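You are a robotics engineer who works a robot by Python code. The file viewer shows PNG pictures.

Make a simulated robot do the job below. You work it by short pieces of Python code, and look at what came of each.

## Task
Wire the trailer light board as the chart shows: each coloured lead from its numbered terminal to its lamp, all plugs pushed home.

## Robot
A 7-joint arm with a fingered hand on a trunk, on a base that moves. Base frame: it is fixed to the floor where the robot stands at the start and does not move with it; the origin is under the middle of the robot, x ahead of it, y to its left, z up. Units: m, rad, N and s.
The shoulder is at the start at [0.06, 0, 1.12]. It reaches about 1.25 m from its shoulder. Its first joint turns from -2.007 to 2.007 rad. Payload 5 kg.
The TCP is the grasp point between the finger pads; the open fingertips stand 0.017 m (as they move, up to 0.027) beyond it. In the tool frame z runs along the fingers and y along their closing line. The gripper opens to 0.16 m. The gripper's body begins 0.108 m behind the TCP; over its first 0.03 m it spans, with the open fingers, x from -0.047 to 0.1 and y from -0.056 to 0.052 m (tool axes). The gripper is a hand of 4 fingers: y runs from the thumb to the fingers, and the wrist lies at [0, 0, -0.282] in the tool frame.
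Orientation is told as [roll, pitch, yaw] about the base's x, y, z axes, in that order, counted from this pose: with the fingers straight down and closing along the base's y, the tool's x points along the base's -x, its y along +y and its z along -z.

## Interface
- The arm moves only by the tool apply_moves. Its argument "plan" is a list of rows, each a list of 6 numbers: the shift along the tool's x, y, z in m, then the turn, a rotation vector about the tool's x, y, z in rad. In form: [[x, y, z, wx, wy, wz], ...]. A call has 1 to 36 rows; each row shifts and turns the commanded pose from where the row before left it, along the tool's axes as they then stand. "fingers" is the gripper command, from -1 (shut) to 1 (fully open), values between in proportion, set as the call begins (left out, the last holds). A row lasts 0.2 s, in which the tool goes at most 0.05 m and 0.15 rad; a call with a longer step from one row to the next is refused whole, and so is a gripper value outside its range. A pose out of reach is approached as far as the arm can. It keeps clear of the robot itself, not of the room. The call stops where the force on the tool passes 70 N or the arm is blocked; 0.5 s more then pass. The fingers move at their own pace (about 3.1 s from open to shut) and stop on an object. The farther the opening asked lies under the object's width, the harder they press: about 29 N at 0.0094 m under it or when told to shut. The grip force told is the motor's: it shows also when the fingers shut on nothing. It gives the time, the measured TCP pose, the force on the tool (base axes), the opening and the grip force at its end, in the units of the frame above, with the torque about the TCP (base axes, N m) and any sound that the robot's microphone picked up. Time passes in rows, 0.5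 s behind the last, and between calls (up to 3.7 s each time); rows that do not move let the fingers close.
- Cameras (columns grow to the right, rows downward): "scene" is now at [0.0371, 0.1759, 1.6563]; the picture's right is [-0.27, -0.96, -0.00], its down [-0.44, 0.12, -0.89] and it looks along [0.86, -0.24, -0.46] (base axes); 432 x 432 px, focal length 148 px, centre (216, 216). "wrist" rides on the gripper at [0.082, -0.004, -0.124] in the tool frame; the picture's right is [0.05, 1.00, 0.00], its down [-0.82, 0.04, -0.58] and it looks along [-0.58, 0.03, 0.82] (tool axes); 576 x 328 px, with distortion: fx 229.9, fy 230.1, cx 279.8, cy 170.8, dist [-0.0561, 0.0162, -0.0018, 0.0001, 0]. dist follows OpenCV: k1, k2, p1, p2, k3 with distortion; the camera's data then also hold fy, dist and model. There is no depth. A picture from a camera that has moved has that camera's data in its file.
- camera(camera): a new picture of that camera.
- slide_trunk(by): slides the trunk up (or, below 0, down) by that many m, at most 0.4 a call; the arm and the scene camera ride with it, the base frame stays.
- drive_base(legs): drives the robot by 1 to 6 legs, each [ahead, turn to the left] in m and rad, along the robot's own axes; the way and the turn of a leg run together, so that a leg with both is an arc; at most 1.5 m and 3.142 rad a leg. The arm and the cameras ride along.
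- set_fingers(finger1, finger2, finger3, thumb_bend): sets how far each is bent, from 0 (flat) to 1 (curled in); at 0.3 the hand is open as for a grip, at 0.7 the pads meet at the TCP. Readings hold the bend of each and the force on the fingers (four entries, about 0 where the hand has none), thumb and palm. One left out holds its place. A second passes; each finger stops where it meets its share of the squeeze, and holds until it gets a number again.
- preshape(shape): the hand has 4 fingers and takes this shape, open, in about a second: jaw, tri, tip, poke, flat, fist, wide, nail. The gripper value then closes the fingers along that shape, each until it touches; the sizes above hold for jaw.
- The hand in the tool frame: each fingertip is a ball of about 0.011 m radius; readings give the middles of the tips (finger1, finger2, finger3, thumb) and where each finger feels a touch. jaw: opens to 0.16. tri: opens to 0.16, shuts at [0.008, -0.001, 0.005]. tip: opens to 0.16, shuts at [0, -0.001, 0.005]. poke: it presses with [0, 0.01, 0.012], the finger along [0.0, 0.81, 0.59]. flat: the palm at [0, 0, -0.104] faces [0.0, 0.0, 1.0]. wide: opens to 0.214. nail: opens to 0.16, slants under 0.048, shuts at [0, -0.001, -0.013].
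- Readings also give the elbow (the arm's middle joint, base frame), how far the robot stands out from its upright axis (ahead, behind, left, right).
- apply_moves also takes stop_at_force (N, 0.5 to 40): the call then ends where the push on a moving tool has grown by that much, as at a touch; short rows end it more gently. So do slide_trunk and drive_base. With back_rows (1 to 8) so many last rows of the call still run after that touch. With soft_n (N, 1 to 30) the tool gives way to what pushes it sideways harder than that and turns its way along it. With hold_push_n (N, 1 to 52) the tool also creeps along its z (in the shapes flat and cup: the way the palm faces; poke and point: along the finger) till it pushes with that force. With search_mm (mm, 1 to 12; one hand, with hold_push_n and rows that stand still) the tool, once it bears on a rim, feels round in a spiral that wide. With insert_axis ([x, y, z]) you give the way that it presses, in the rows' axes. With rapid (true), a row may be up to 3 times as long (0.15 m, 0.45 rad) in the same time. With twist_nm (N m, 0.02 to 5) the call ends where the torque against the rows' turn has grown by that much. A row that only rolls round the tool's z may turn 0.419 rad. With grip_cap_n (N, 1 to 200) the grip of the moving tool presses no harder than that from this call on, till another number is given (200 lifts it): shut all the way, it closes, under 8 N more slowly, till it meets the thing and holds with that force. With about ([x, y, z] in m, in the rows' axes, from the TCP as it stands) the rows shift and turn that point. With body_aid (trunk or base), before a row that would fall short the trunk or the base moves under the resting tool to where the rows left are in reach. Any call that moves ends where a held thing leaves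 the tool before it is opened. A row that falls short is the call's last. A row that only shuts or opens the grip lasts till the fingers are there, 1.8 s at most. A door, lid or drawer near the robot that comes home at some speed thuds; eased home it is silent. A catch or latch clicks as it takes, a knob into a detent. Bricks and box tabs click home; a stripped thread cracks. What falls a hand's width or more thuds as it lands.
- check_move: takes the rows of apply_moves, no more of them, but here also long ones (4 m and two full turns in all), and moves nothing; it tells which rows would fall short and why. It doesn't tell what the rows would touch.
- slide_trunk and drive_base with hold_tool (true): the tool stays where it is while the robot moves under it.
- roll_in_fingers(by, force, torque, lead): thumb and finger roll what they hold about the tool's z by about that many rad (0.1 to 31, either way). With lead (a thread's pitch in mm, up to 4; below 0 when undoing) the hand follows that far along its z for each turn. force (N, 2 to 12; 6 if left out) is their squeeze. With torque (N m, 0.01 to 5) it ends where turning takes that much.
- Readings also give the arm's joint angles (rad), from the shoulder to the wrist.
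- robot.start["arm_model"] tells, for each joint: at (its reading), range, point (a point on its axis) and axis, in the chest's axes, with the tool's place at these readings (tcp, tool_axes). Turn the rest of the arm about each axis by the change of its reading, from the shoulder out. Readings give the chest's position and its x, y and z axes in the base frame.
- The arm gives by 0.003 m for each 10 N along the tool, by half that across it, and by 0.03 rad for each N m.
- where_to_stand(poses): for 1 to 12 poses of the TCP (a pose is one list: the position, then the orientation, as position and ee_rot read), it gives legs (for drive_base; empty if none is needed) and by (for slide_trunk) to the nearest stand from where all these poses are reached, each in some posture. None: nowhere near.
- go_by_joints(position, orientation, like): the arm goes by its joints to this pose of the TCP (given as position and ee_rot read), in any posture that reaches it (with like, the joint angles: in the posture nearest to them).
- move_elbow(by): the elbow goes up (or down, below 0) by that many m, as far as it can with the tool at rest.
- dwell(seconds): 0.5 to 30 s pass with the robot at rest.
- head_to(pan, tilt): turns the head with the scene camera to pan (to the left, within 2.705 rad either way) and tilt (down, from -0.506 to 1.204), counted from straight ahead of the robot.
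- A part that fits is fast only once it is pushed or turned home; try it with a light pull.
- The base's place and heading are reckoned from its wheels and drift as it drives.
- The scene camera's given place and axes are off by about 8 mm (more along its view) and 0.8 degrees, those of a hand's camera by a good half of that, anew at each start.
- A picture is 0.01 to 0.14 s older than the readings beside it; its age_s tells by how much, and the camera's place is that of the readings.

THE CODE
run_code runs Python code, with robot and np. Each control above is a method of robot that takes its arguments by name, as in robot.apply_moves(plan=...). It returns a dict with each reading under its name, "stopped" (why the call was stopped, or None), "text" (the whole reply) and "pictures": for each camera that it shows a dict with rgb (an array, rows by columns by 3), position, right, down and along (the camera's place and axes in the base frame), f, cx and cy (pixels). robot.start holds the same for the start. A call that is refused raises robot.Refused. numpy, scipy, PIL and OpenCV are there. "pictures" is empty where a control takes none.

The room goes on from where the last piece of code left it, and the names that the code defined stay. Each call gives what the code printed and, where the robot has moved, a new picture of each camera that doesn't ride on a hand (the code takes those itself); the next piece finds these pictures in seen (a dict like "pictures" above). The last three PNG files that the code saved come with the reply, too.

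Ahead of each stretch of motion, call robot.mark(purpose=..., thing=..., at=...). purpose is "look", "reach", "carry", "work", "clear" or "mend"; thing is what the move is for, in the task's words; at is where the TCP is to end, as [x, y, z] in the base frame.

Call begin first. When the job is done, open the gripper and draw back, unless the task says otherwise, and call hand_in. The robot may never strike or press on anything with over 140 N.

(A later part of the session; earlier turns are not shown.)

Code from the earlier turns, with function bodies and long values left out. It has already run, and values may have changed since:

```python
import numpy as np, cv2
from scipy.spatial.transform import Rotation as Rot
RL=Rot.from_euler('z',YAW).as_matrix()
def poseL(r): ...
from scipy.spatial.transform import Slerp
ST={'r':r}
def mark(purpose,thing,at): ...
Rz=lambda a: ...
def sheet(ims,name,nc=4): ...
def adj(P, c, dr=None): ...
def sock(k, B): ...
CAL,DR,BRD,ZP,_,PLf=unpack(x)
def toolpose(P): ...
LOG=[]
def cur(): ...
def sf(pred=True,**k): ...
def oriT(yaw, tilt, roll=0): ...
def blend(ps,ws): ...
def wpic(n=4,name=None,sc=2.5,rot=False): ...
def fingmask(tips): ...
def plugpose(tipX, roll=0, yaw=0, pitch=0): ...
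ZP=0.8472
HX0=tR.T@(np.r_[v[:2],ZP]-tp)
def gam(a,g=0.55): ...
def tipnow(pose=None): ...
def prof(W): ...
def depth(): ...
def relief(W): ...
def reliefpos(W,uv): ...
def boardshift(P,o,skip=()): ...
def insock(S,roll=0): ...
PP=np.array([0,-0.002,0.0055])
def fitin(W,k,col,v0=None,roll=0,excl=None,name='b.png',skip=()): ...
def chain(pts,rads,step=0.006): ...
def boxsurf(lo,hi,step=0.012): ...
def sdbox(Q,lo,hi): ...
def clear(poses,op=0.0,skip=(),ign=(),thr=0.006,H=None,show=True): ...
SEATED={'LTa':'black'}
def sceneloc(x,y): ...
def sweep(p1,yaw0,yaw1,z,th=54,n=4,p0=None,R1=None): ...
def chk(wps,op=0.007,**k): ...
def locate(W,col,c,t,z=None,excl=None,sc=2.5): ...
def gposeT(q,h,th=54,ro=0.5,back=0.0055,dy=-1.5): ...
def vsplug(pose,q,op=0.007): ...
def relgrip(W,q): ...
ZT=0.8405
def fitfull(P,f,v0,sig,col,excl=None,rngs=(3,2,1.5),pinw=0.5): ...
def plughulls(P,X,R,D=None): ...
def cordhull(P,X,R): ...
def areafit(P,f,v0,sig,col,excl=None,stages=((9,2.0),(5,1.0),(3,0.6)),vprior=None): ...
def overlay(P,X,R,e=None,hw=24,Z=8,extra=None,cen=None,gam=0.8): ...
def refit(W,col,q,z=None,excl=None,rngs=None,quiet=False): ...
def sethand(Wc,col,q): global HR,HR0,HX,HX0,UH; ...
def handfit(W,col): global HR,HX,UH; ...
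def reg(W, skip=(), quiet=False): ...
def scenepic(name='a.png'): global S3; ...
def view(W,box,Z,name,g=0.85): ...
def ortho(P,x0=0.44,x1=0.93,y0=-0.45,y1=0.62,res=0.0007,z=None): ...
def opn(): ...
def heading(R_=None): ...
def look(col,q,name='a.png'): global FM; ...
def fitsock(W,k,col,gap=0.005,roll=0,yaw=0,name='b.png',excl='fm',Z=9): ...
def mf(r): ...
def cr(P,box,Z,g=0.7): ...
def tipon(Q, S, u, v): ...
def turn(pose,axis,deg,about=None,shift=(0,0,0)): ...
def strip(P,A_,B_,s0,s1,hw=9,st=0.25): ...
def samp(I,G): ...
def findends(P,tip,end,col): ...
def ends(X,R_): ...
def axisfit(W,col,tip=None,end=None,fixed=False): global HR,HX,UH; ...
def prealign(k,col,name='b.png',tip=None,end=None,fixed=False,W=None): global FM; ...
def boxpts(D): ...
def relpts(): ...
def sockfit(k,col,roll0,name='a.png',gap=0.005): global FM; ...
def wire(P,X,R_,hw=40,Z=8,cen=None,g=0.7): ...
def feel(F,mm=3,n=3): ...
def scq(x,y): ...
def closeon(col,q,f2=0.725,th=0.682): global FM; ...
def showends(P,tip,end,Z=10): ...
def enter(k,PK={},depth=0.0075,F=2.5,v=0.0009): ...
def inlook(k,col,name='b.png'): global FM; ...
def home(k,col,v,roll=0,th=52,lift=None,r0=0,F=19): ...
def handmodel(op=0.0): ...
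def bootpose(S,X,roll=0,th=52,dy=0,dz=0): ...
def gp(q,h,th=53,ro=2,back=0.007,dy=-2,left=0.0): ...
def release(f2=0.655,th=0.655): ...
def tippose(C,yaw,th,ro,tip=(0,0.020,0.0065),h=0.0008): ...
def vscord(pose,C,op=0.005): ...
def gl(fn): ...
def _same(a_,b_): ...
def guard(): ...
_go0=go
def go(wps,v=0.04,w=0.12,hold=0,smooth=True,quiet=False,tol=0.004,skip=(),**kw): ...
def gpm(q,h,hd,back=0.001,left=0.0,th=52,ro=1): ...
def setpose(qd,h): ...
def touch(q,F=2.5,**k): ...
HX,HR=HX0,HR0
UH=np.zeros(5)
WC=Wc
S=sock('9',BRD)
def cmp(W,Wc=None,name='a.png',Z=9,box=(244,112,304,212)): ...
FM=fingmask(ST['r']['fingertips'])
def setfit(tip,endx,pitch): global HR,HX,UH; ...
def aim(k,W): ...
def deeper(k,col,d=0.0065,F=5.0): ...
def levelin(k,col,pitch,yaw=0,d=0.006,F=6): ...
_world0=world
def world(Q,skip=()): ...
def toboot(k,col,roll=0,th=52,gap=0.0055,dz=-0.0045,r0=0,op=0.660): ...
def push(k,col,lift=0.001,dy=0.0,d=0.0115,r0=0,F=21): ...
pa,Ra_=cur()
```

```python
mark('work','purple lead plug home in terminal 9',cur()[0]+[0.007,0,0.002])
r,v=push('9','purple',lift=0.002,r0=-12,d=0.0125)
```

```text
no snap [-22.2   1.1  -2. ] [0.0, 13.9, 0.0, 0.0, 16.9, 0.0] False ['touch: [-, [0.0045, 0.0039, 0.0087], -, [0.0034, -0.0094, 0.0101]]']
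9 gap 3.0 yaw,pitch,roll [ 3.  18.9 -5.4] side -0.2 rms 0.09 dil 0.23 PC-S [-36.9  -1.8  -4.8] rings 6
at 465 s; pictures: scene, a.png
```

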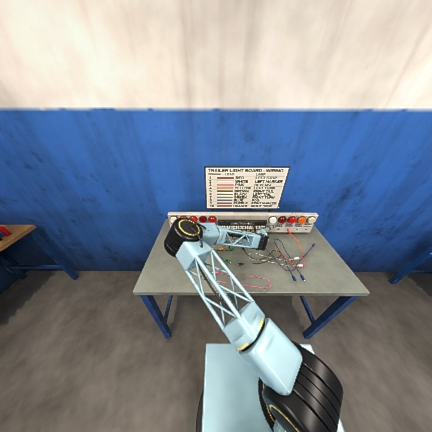

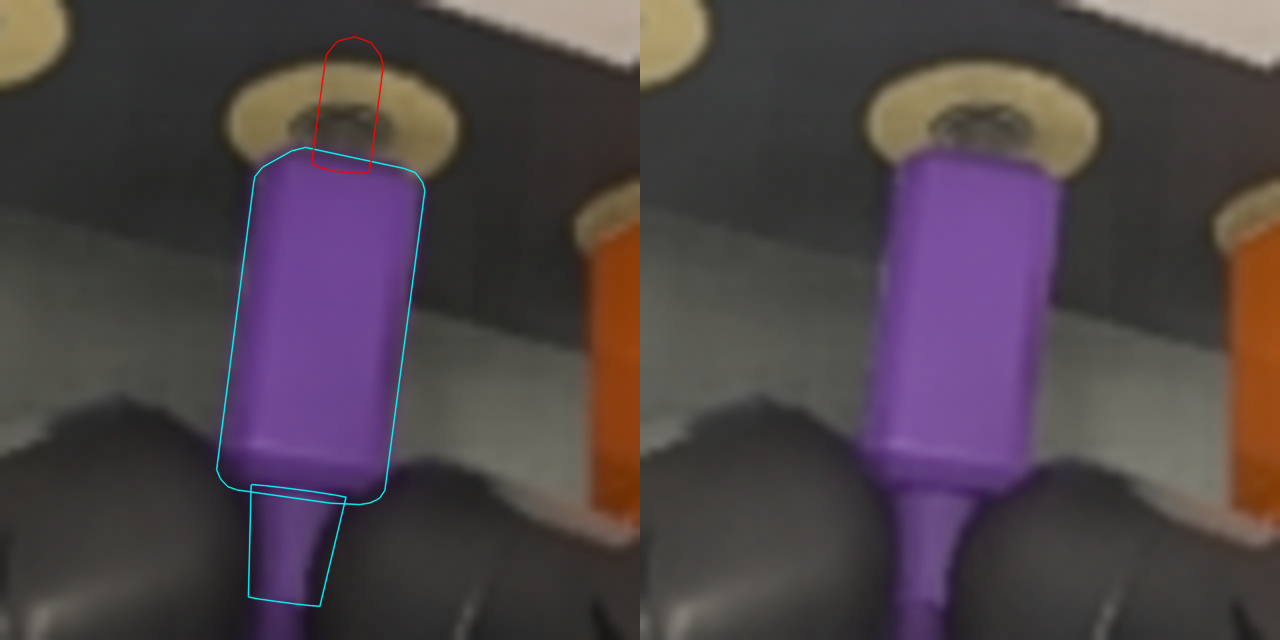

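```python
def nudge(k,col,d,r0=0,v=0.0012):
    p0,R_=cur();r=_go0([(p0+np.array(d),R_)],v=v,smooth=False,quiet=True)
    snap='snap' in r['text'];print('SNAP' if snap else 'no snap',(np.array(r['force'])@RL).round(1),r['finger forces'],[l for l in r['text'].split('\n') if l.startswith(('touch','heard'))])
    v_=sockfit(k,col,r0,gap=0.0 if snap else 0.003);return r,v_
r,v=nudge('9','purple',(0,0.0018,0.0028),-12)
```

```text
SNAP [-17.4  -1.3  -1.6] [0.1, 12.1, 0.0, 0.0, 14.0, 0.1] ['touch: [-, [0.0054, 0.0042, 0.009], -, [0.0031, -0.0089, 0.0102]]', 'heard: snap']
9 gap 1.1 yaw,pitch,roll [ -2.1   3.  -14.9] side 0.1 rms 0.08 dil 0.52 PC-S [-33.9  -1.4  -2.5] rings 6
at 466 s; pictures: scene, a.png
```

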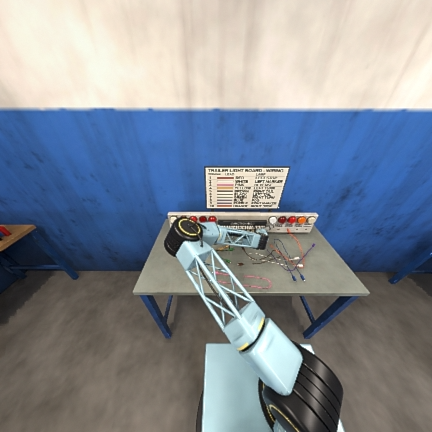

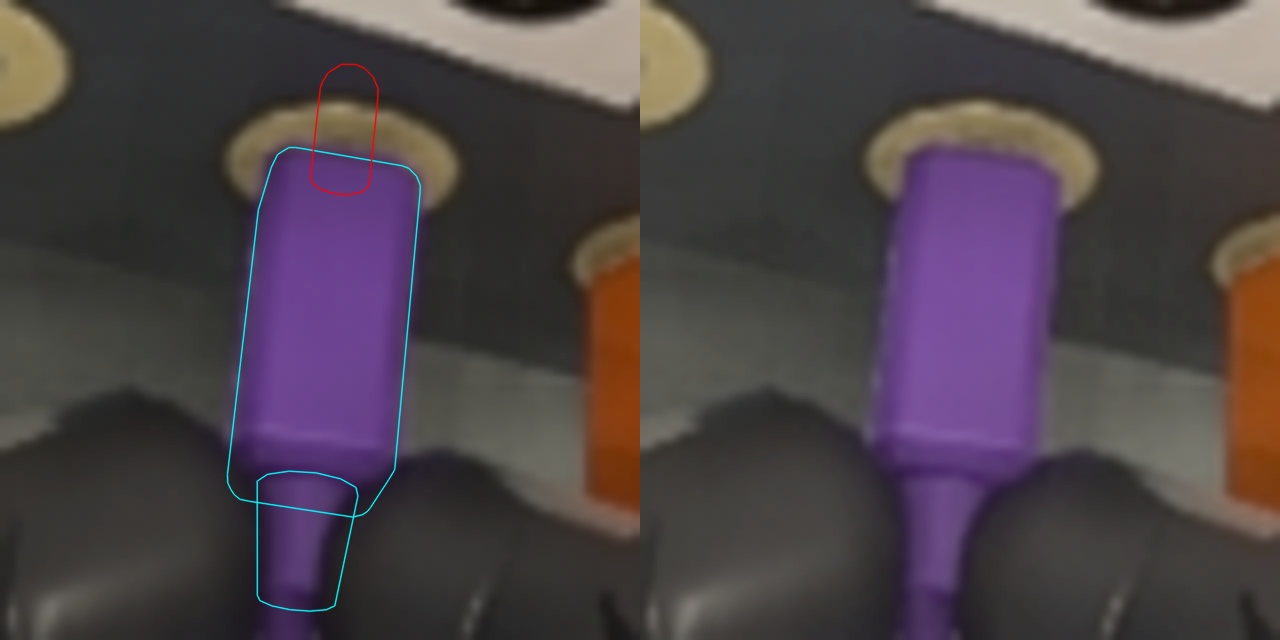

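```python
r,v=nudge('9','purple',(0.002,0.0005,0.0),-14)
def pull(k,col,r0=0):
    f_=-(np.array(ST['r']['force'])@RL)[0];p1,R1=cur()
    r=_go0([(p1+[-0.0012-f_*0.00037,0,0],R1)],v=0.003,smooth=False,quiet=True,hold=0);print('pull',(np.array(r['force'])@RL).round(1),r['finger forces'],[l for l in r['text'].split('\n') if l.startswith('heard')])
    v_=sockfit(k,col,r0,gap=0.0);return r,v_
r,v=pull('9','purple',-14)
```

```text
no snap [-22.5  -1.8  -2.2] [0.1, 14.6, 0.0, 0.0, 15.5, 0.0] ['touch: [-, [0.0053, 0.0041, 0.0098], -, [0.0028, -0.0079, 0.0095]]']
9 gap 1.0 yaw,pitch,roll [ -2.8   1.8 -15.2] side 0.1 rms 0.07 dil 0.53 PC-S [-33.7  -0.8  -1.7] rings 6
pull [-1.  -2.1  0.3] [0.0, 6.6, 0.0, 0.0, 6.5, 0.1] []
9 gap 1.0 yaw,pitch,roll [ -3.5   1.6 -14.5] side 0.2 rms 0.1 dil 0.58 PC-S [-35.    0.6  -1.4] rings 5
at 467 s; pictures: scene, a.png
```

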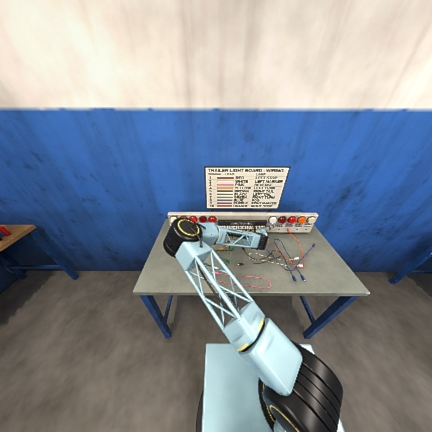

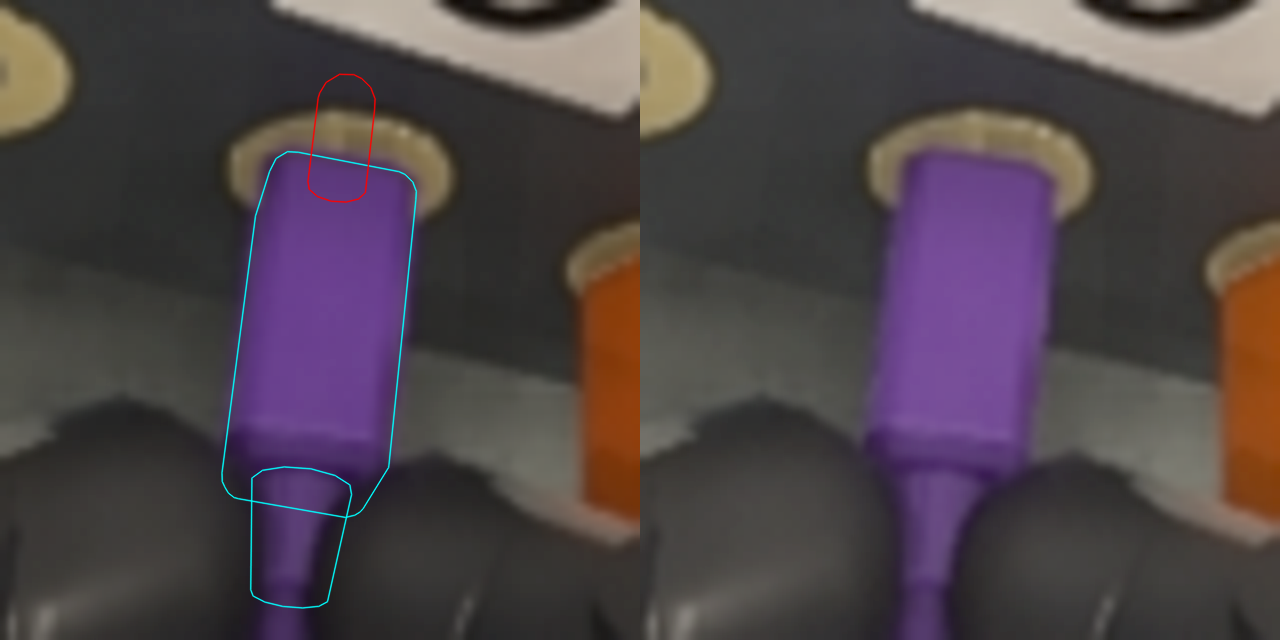

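```python
r,v=nudge('9','purple',(-0.0014,0,0),-14,v=0.003)
SEATED['9']='purple'
mark('clear','purple lead plug in terminal 9',cur()[0]+[-0.02,0.01,0.04])
r=release(0.665,0.655)
pa,Ra_=cur();wp_=[(pa+[-0.006,0.002,0.012],Ra_),(pa+[-0.025,-0.02,0.05],oriT(-6,52,-10))]
go(wp_,v=0.018,w=0.1,tol=0.008,skip=('9',))
W=wpic(6,'w.png');scenepic('s.png')
```

```text
no snap [ 1.8 -3.1  0.4] [0.1, 6.5, 0.1, 0.1, 5.1, 0.1] ['touch: [-, [0.0045, 0.0057, 0.0107], -, [0.0035, -0.007, 0.0096]]']
9 gap 1.1 yaw,pitch,roll [ -3.5   1.9 -14.4] side 0.3 rms 0.1 dil 0.59 PC-S [-35.1   0.8  -1.6] rings 6
t 470.4 p [ 0.8226 -0.1283  0.9436] F [-0.6  0.6  0.3] gap 0.1413 grip 0.0 ff [0.0, 0.1, 0.0, 0.1, 0.0, 0.1] q [-0.754, 1.012, -1.162, 2.159, 2.489, 0.756, -0.469] stop None ["joints allow a turn about the tool's z of: [4.189, -2.443]", 'stops so far: 1, the hardest at 83 N']
  est [ 0.823  -0.1295  0.9442] err [-0.0004  0.0016 -0.0009] 0.0037
at 470 s; pictures: scene, a.png, w.png, s.png
```

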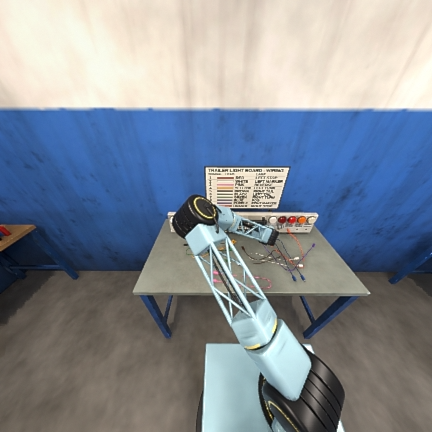

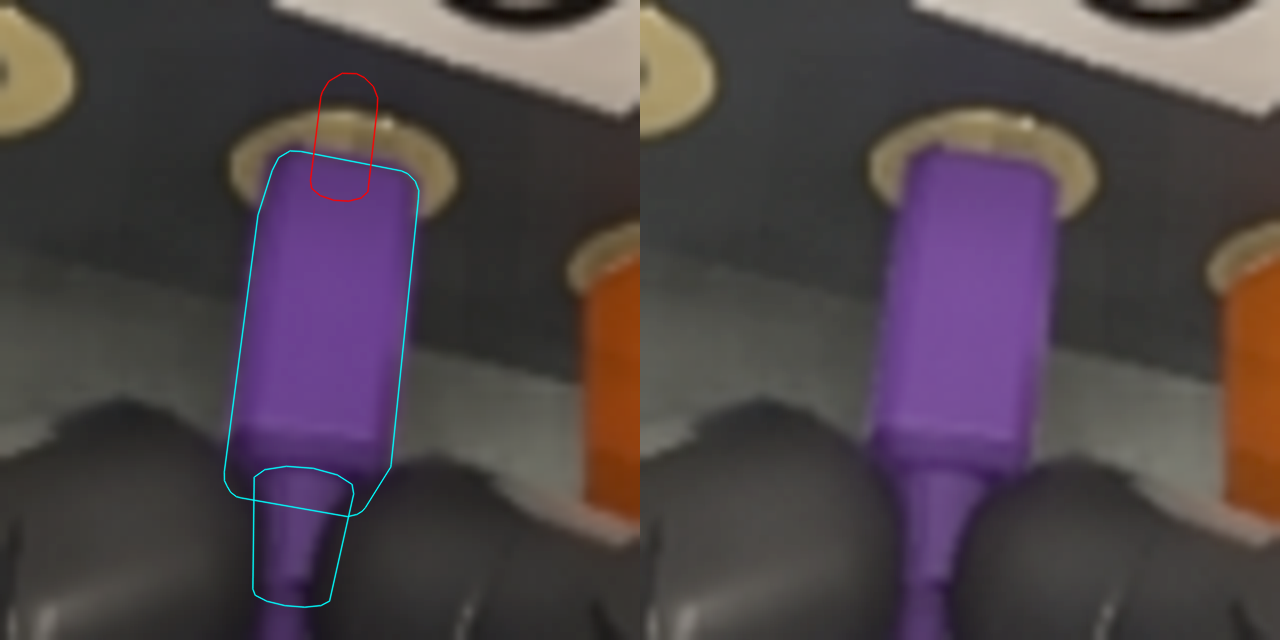

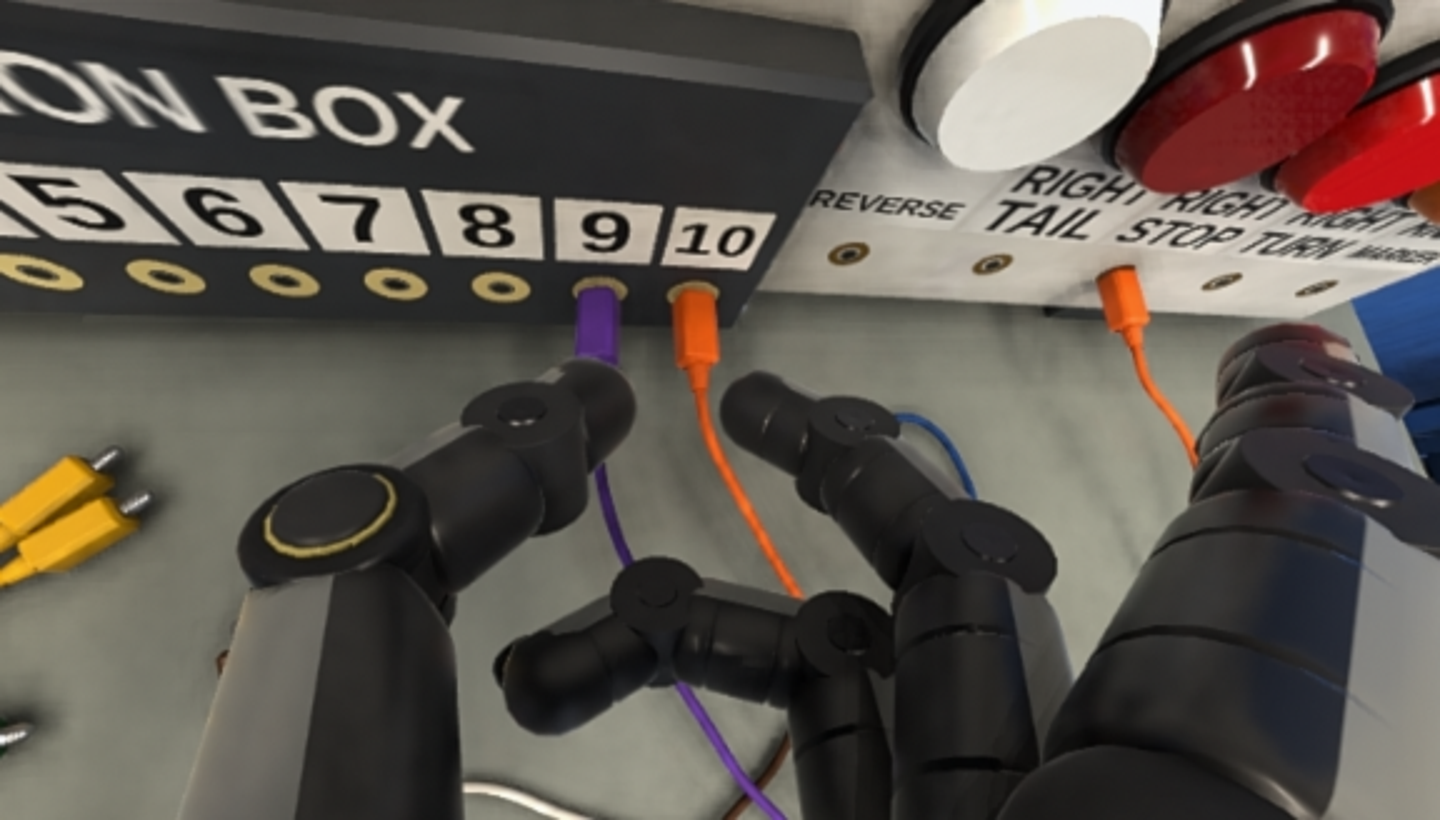

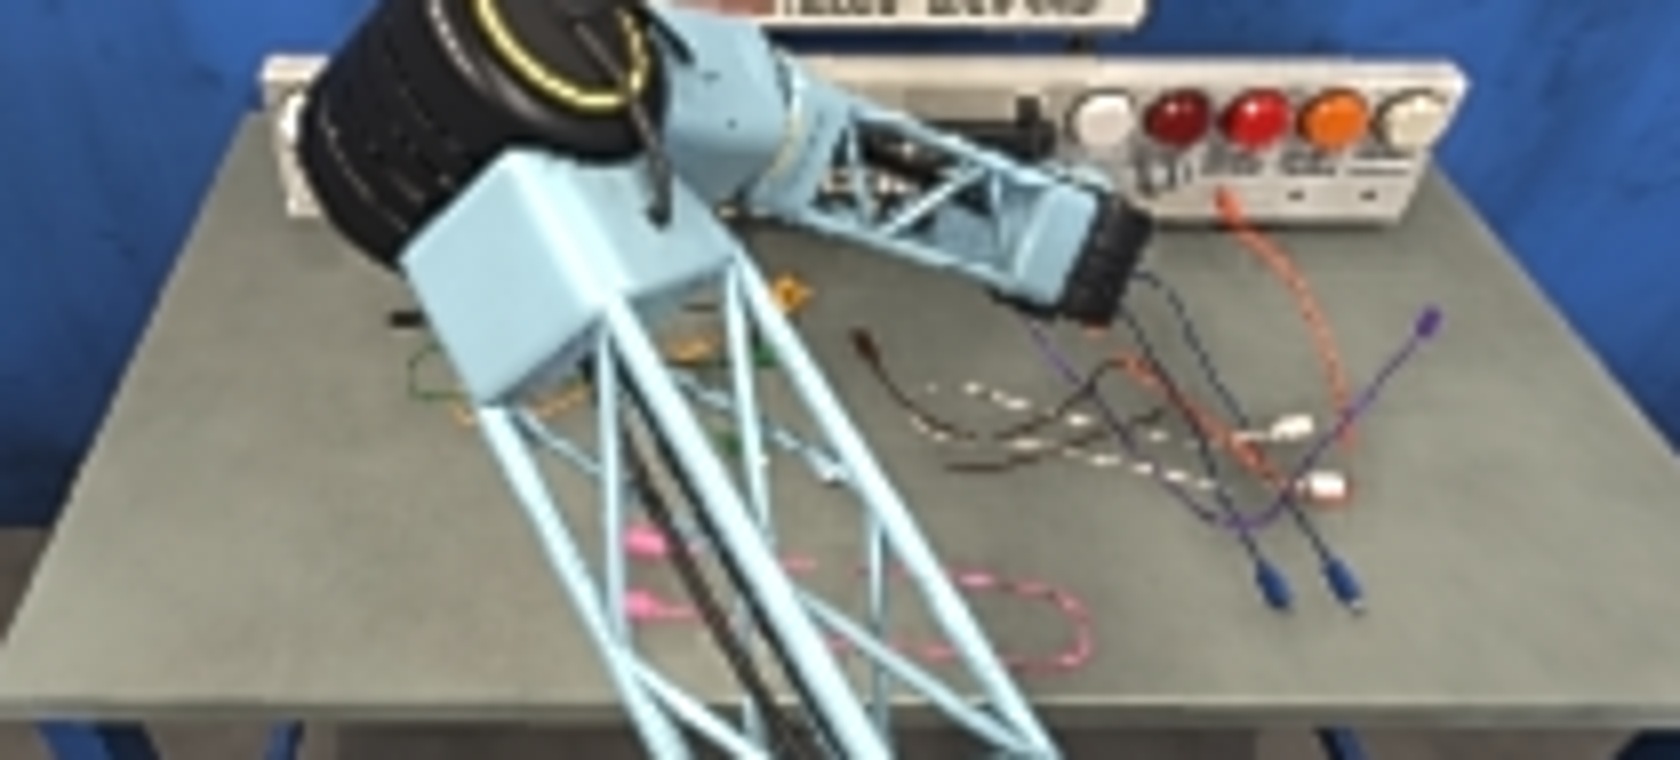

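```python
cr_=cr(W,(220,100,300,160),12,0.7);sheet([cr_],'a.png')
A_=scq(1428,322);B_=scq(1400,358);q=np.r_[A_,np.arctan2(*(A_-B_)[::-1])];print(q,np.degrees(q[2]))
G=dict(th=54,ro=2,dy=-2,back=0.007)
P_=gp(q,0.045,**G)
wp_=sweep(P_[0],-6,np.degrees(q[2]),0.97,R1=P_[1]);chk(wp_,v=0.04)
S=sock('RM',BRD);chk(wp_+[gp(q,0,**G),bootpose(S,-0.06,0),bootpose(S,-0.03,0)],v=0.05,w=0.15)
```

```text
[ 0.7842 -0.5043 -0.8382] -48.0273858758078
12 rows every row is in reach
clearance mm {}
18 rows every row is in reach
clearance mm {'f2/table': (5.2, 10), 'f2/board': (14.6, 17), 'f3/table': (8.7, 10), 'th/table': (4.7, 10), 'th/board': (13.1, 17)}
at 470 s; pictures: scene, a.png
```

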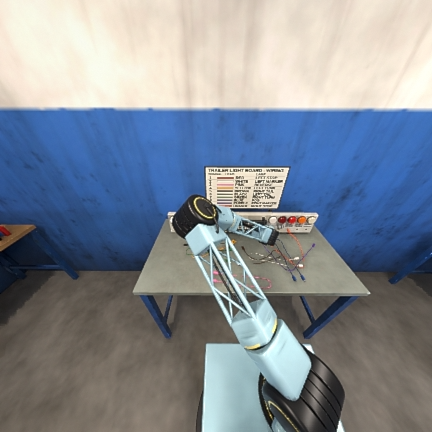

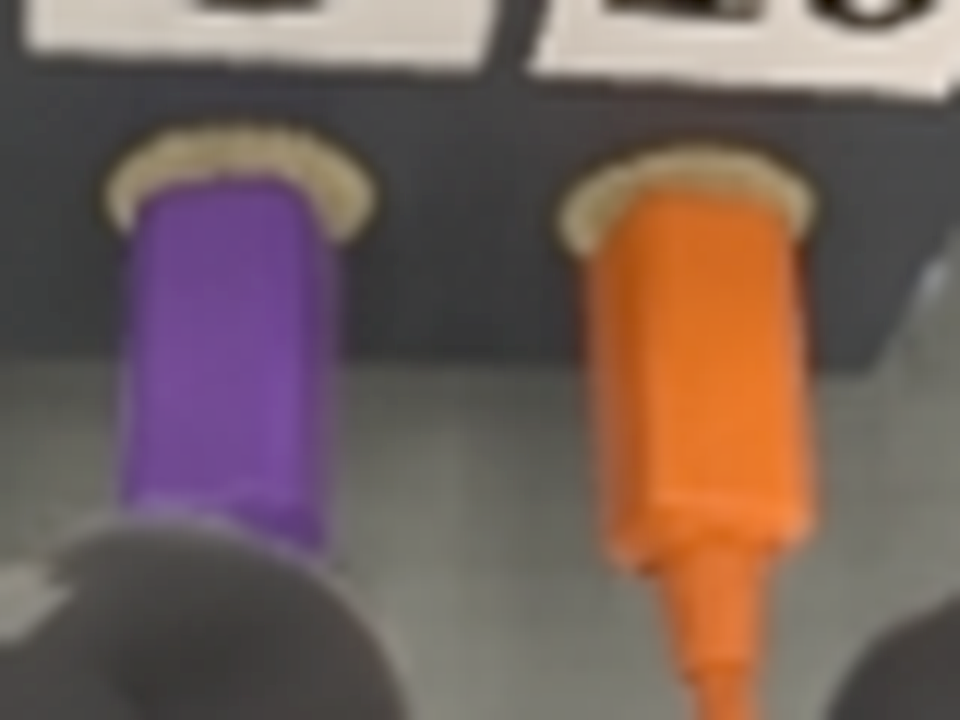

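```python
mark('reach','purple lead second plug',gp(q,0,**G)[0])
go(wp_,v=0.04,grip_cap_n=22);W=wpic(4,'w.png')
```

```text
t 473.1 p [ 0.7747 -0.4967  0.9013] F [ 0.2 -0.2  0.4] gap 0.1413 grip 0.0 ff [0.0, 0.0, 0.0, 0.0, 0.0, 0.0] q [-0.199, 1.119, -1.04, 1.881, 2.56, 0.497, -0.077] stop None ["joints allow a turn about the tool's z of: [3.491, -2.618]", 'stops so far: 1, the hardest at 83 N']
  est [ 0.7747 -0.4968  0.9015] err [-0.0003  0.0003 -0.0009] 0.0084
at 473 s; pictures: scene, w.png
```

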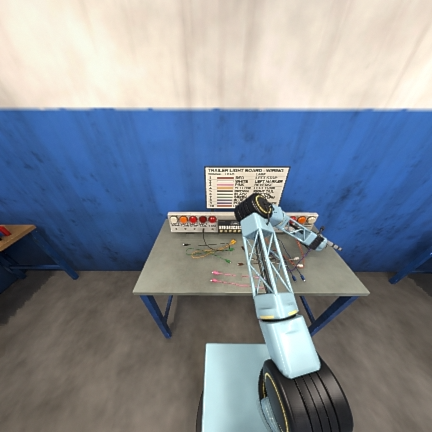

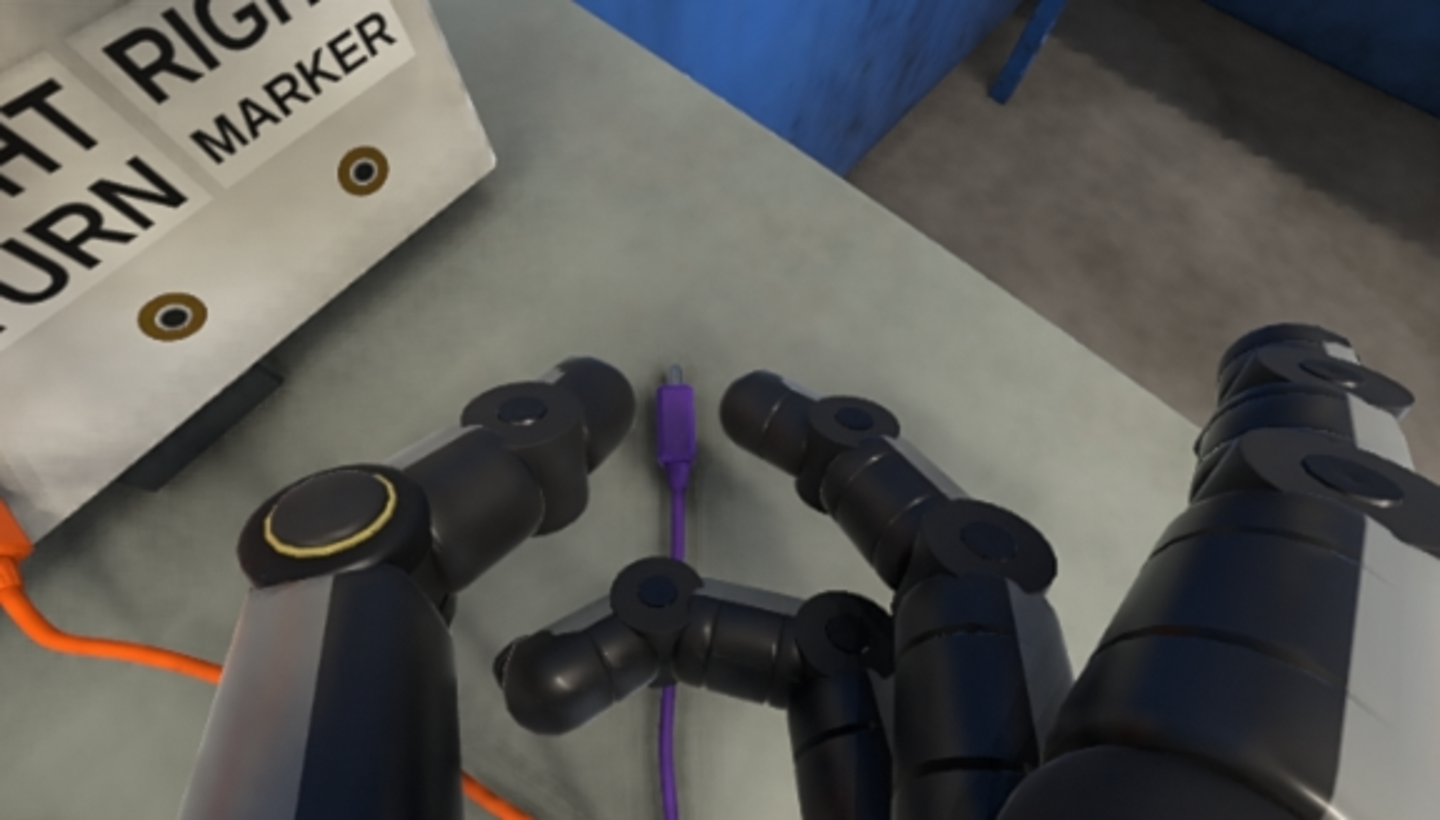

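```python
def pick(col,q,G,f2=0.73,th=0.686,F=2.5):
    global FM,WT,WC,HX,HR,UH
    go([gp(q,0.006,**G)],v=0.014,w=0.09,quiet=True)
    FM=fingmask(ST['r']['fingertips']);W_=wpic(4);q,im=refit(W_,col,q,excl=FM);ST['est']=blend([cur(),toolpose(W_)],[1,1]);d_=relgrip(W_,q)
    r=go([gp(q,0.003,**G),gp(q,-0.005,**G)],v=0.0012,w=0.03,smooth=False,stop_at_force=F,quiet=True)
    p_,R_=cur();print('touch' if r['stopped'] else 'NO TOUCH',round(((p_+R_@PP)[2]-ZT)*1000,1),r['finger forces'],(np.array(r['force'])@RL).round(1))
    if (p_+R_@PP)[2]-ZT>0.0138:
        r=go([gp(q,-0.005,**G)],v=0.001,smooth=False,stop_at_force=F+0.7,quiet=True)
        p_,R_=cur();print('touch2' if r['stopped'] else 'NO TOUCH',round(((p_+R_@PP)[2]-ZT)*1000,1),r['finger forces'],(np.array(r['force'])@RL).round(1))
    WT=wpic(6);r,WC,ims=closeon(col,q,f2,th)
    sheet([cr(WT,(244,112,304,212),7,0.6),np.pad(ims[0],((0,0),(0,0),(0,0)))[:,42:462],ims[1]],'a.png');return q,r
FM=fingmask(ST['r']['fingertips']);q,im=locate(W,'purple',(676,425),(675,370),excl=FM)
q,r=pick('purple',q,G)
```

```text
purple [ 0.7908 -0.5066] -45.7 rms 0.08 dil 0.44
purple [ 0.7917 -0.5065] -45.9 rms 0.13 dil 0.61
pinch: ahead, left, above table mm [-7.1  0.6 20.6] hand yaw -2.0
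touch 12.5 [0.0, 0.0, 0.1, 0.1, 0.0, 0.0] [-0.3 -0.1  0.6]
t 477.9 p [ 0.782  -0.499   0.8563] F [ 0.6 -0.1  1.9] gap 0.1307 grip 12.0 ff [0.0, 11.4, 0.0, 0.0, 12.3, 0.0] q [-0.18, 1.211, -1.03, 1.852, 2.623, 0.559, -0.093] stop None ['mean force: [0.22, 0.54, 1.59]', 'touch: [-, [-0.0001, 0.0078, 0.0034], -, [0.0013, -0.005, 0.0061]]', 'stops so far: 1, the hardest at 83 N']
   [[0.0302, 0.1258, -0.0167], [-0.0004, 0.0159, 0.0056], [-0.0296, -0.0259, -0.0536], [0.0001, -0.0144, 0.0044]] [0.0, 0.68, 1.0, 0.68]
pinch: ahead, left, above table mm [-6.2  3.1 13.1] hand yaw -9.0
purple [ 0.7886 -0.5075] -38.9 rms 0.1 dil 1.06
ends [270.4 125.5] [280.6 193. ] len 68.28 slide,side [-2.1  0.2] yaw,pitch [ 1.3 11.1]
at 478 s; pictures: scene, a.png
```

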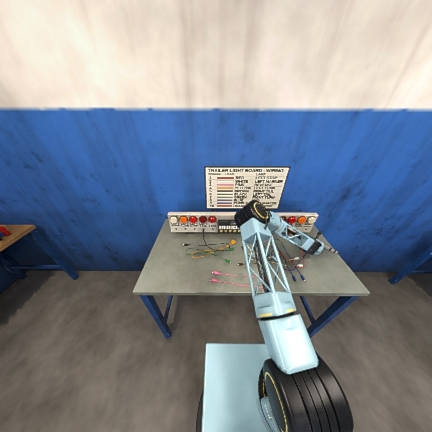

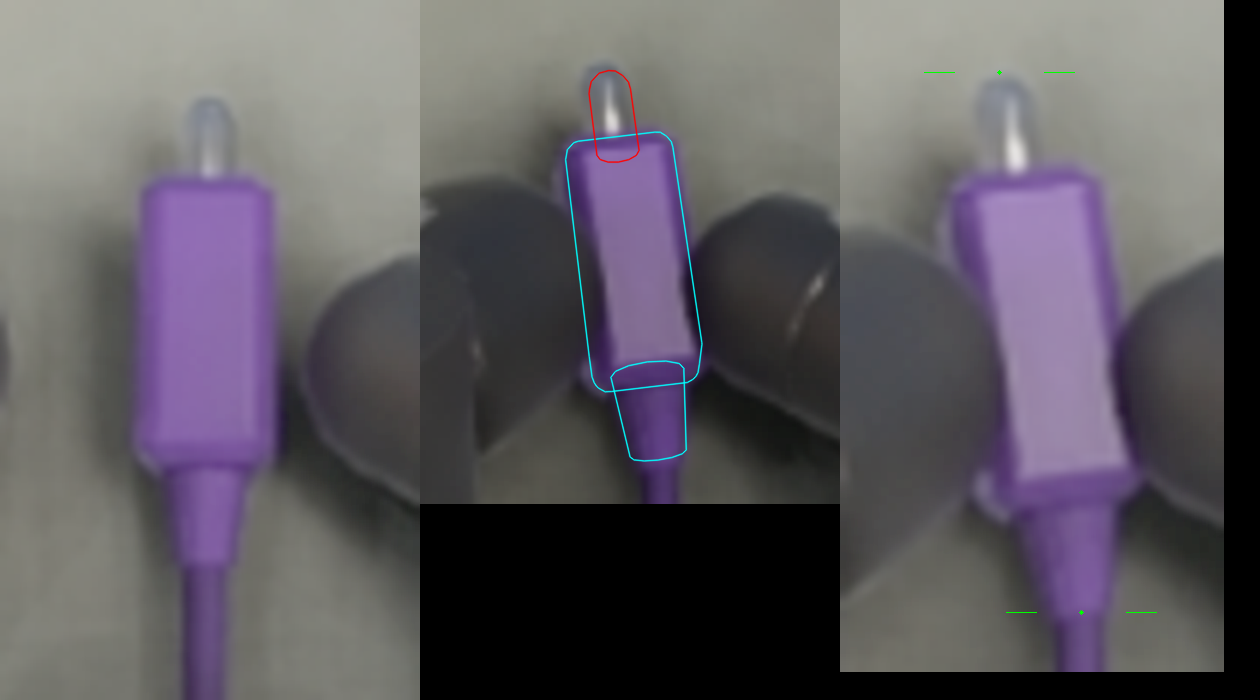

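```python
Pt=adj(WT,CAL);tp,tR=toolpose(WT)
qf,im=refit(WT,'purple',q,excl=fingmask(LOG[-2][0]['fingertips']))
Xf_=tR.T@(np.r_[qf[:2],ZP]-tp);Rf_=tR.T@Rz(qf[2])
t0,e0=ends(Xf_,Rf_);t1,e1=findends(WT,t0,e0,'purple');print(t0,e0,np.linalg.norm(t0-e0),t1,e1,np.linalg.norm(t1-e1))
print('flat plug in tool',Xf_,'HX0',HX0,'pinch h',(tp+tR@PP)[2]-ZT, 'campose z',tp[2],'reading',poseL(LOG[-2][0])[0][2])
sheet([wire(Pt,np.r_[qf[:2],ZP],Rz(qf[2]),hw=42,Z=10),showends(WT,t1,e1,10)],'a.png')
```

```text
purple [ 0.7902 -0.5068] -46.1 rms 0.13 dil 0.84
[273.4007 126.0088] [273.0287 190.3727] 64.36491782434096 [273.9067 125.5128] [272.8401 192.355 ] 66.8507965914601
flat plug in tool [-0.0006 -0.0015  0.0148] HX0 [-0.0012  0.0003  0.0147] pinch h 0.012713641992187164 campose z 0.8564015645931367 reading 0.8559
at 478 s; pictures: a.png
```

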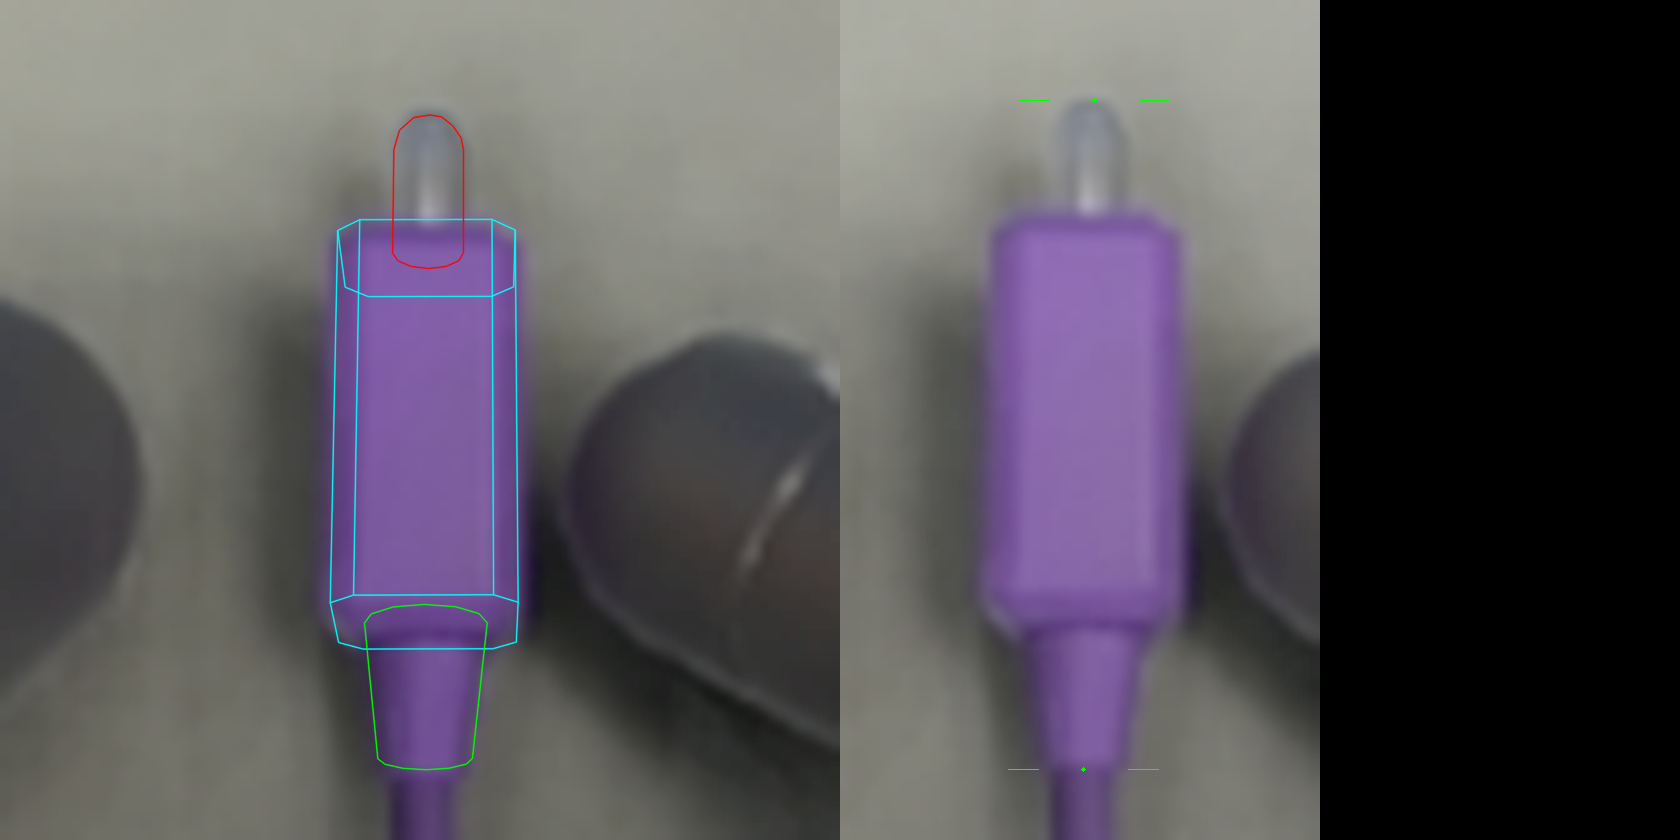

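```python
S=sock('RM',BRD)
for PK in(dict(),dict(pitch=2),dict(pitch=3,roll=-3)):
    print(PK,end=' ');clear([plugpose(S+[x_,0,0],**PK) for x_ in(-0.02,0,0.0055)],0.0,thr=0.015)
def carrywps(k,PK,up=0.02,stand=0.012,back=0.02):
    S_=sock(k,BRD);pa,Ra_=cur();P_=plugpose(S_-[stand,0,0],**PK);sl=Slerp([0,1],Rot.from_matrix([Ra_,P_[1]]))
    e_=P_[0]-[back,0,-0.004];m_=(pa+e_)/2;m_[2]=max(pa[2],e_[2])+up-0.012
    return [(pa+(m_-pa)*[0.12,0.12,0]+[0,0,0.014],sl(0.03).as_matrix()),(m_,sl(0.6).as_matrix()),(e_,P_[1]),P_]
PK=dict(pitch=1.5);wp_=carrywps('RM',PK,0.008);chk(wp_,op=0,v=0.014,w=0.08)
```

```text
{} clearance mm {'f2/board': (11.1, 2), 'th/board': (3.7, 2), 'th/lamp': (12.3, 2)}
{'pitch': 2} clearance mm {'f2/board': (11.1, 2), 'th/board': (3.7, 2), 'th/lamp': (14.9, 2)}
{'pitch': 3, 'roll': -3} clearance mm {'f2/board': (11.2, 2), 'th/board': (3.7, 2)}
13 rows every row is in reach
clearance mm {'f2/table': (4.4, 0), 'f3/table': (8.0, 0), 'th/table': (3.6, 0)}
at 478 s; pictures: scene
```

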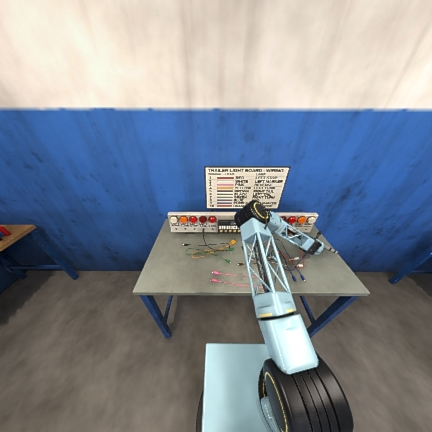

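```python
PK=dict(pitch=1.0);wp_=carrywps('RM',PK,0.008)
mark('carry','purple lead plug to RIGHT MARKER',plugpose(S+[0.005,0,0],**PK)[0])
r=go(wp_,v=0.014,w=0.08)
W=prealign('RM','purple');cmp(W)
```

```text
t 480.9 p [ 0.8662 -0.491   0.907 ] F [-0.3  0.9 -0.4] gap 0.1286 grip 12.0 ff [0.0, 11.6, 0.0, 0.0, 11.4, 0.0] q [0.063, 1.117, -0.979, 1.539, 1.929, 0.918, -0.082] stop None ['touch: [-, [-0.001, 0.0097, 0.0048], -, [0.0002, -0.0042, 0.005]]', "joints allow a turn about the tool's z of: [3.142, -3.491]", 'stops so far: 1, the hardest at 83 N']
  est [ 0.8663 -0.4909  0.906 ] err [ 0.0003 -0.0002  0.0018] 0.0037
ends [269.4 124.9] [282.9 193. ] len 69.46 slide,side [-3.6 -0.3] yaw,pitch [ 4.3 19.4]
reg ['RTu', 'RM'] res 0.12 shift mm [ 0.1 -1.4 -0.2]
tip-socket mm [-11.9  -0.6   4.2] yaw,pitch [2.9 9. ] tilt 43.5
at 481 s; pictures: scene, b.png, a.png
```

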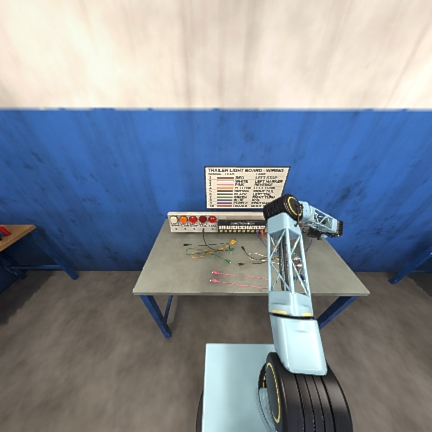

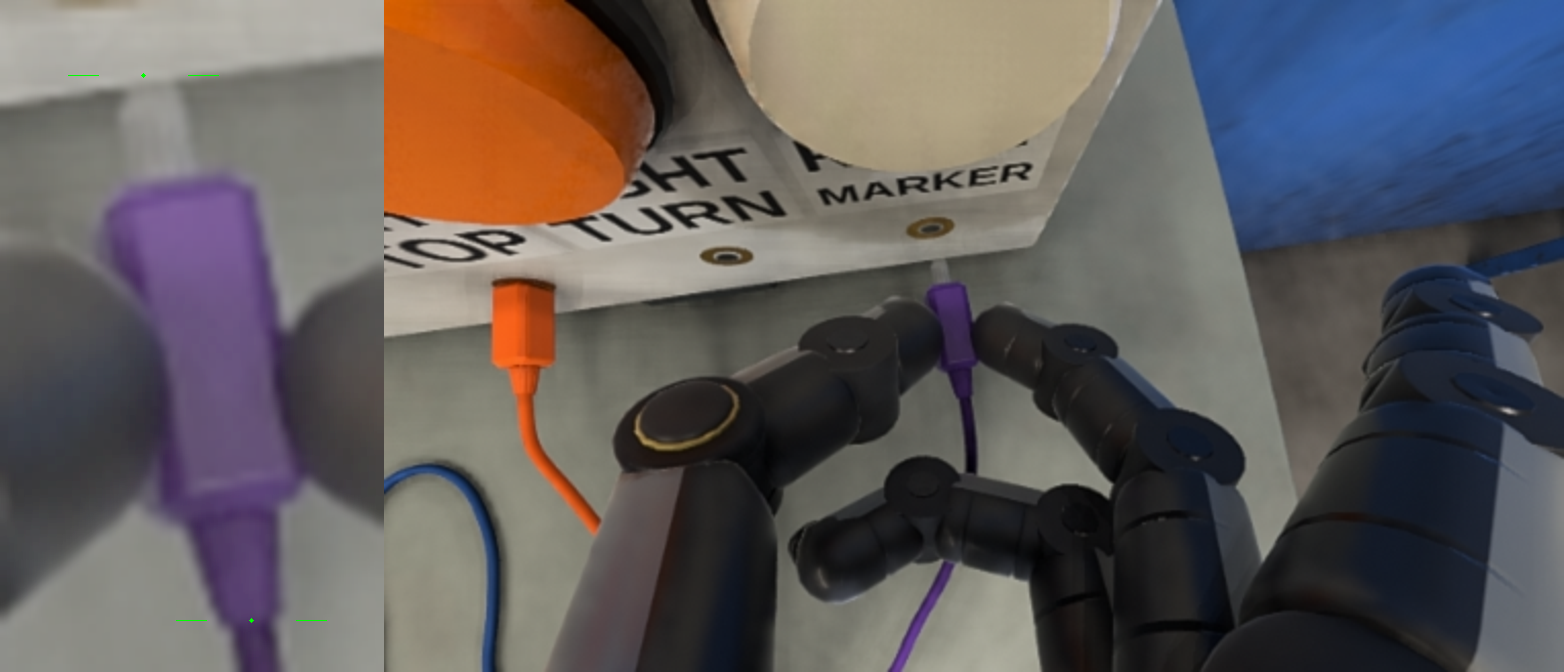

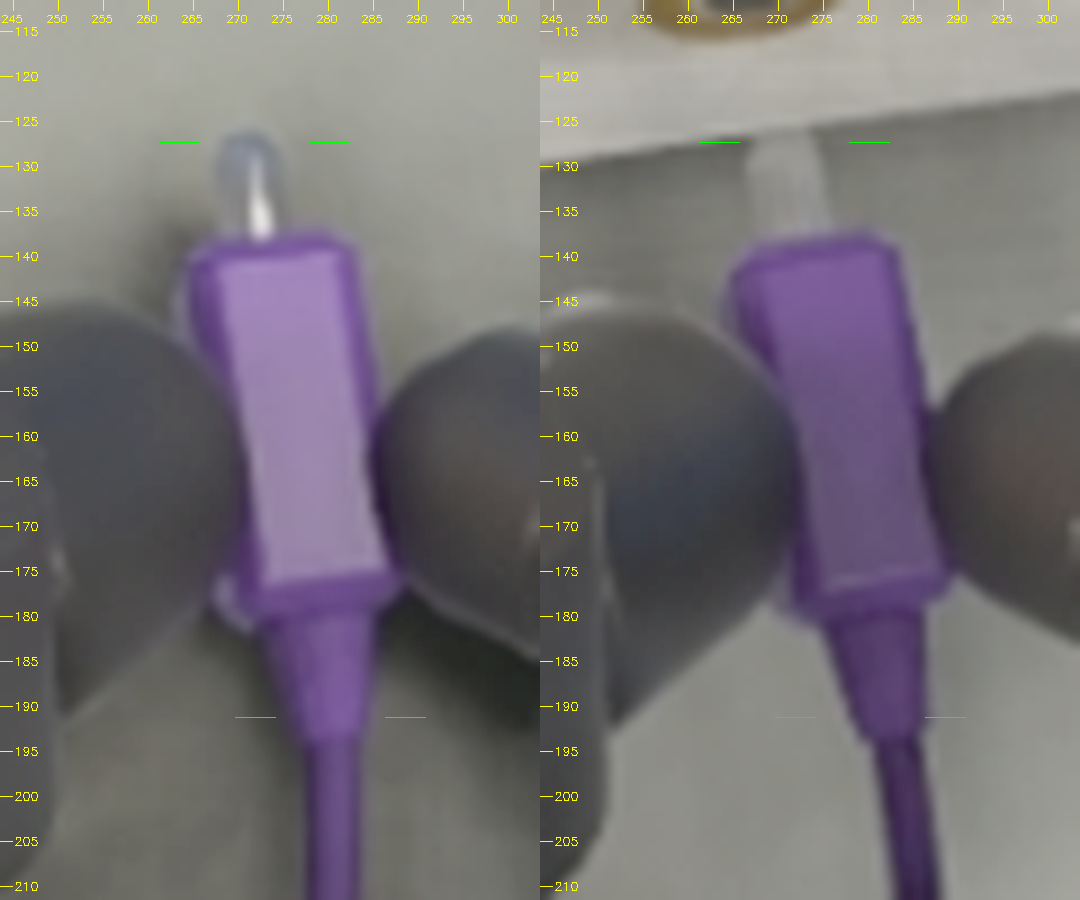

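```python
setfit(np.array([270.4,125.6]),282.9,11.5);aim('RM',W)
clear([plugpose(S+[x_,0,0],**PK) for x_ in(0,0.0055)],0.0,thr=0.015)
mark('work','purple lead plug into RIGHT MARKER',plugpose(S+[0.005,0,0],**PK)[0])
r=enter('RM',PK,depth=0.0065,F=3.0)
o_=inlook('RM','purple');cmp(o_[0])
```

```text
slide,side [-2.4 -0.7] yaw 3.3 (array([270.4, 125.6]), array([282.9   , 192.8244]))
reg ['RTu', 'RM'] res 0.12 shift mm [ 0.1 -1.4 -0.2]
tip-socket mm [-11.3  -1.4   0.5] yaw,pitch [1.8 1.2] tilt 43.5
clearance mm {'f2/board': (11.4, 1), 'th/board': (2.9, 1), 'th/lamp': (11.3, 1)}
stopped [-1.4  0.7 -0.6] [0.1, 11.6, 0.0, 0.1, 11.3, 0.0] tip [ 3.  -0.3 -0.6] ['touch: [-, [-0.0008, 0.0105, 0.0038], -, [0.0001, -0.003, 0.0046]]']
few rings ['RTu']
RM gap 7.3 yaw 1.6 pitch 2.0 boot-socket [-43.9  -1.3  -1.5] rigid tip [ 3.8 -0.4 -0.5] boot moved px [0.8 0.5] rings 1
at 484 s; pictures: scene, b.png, a.png
```

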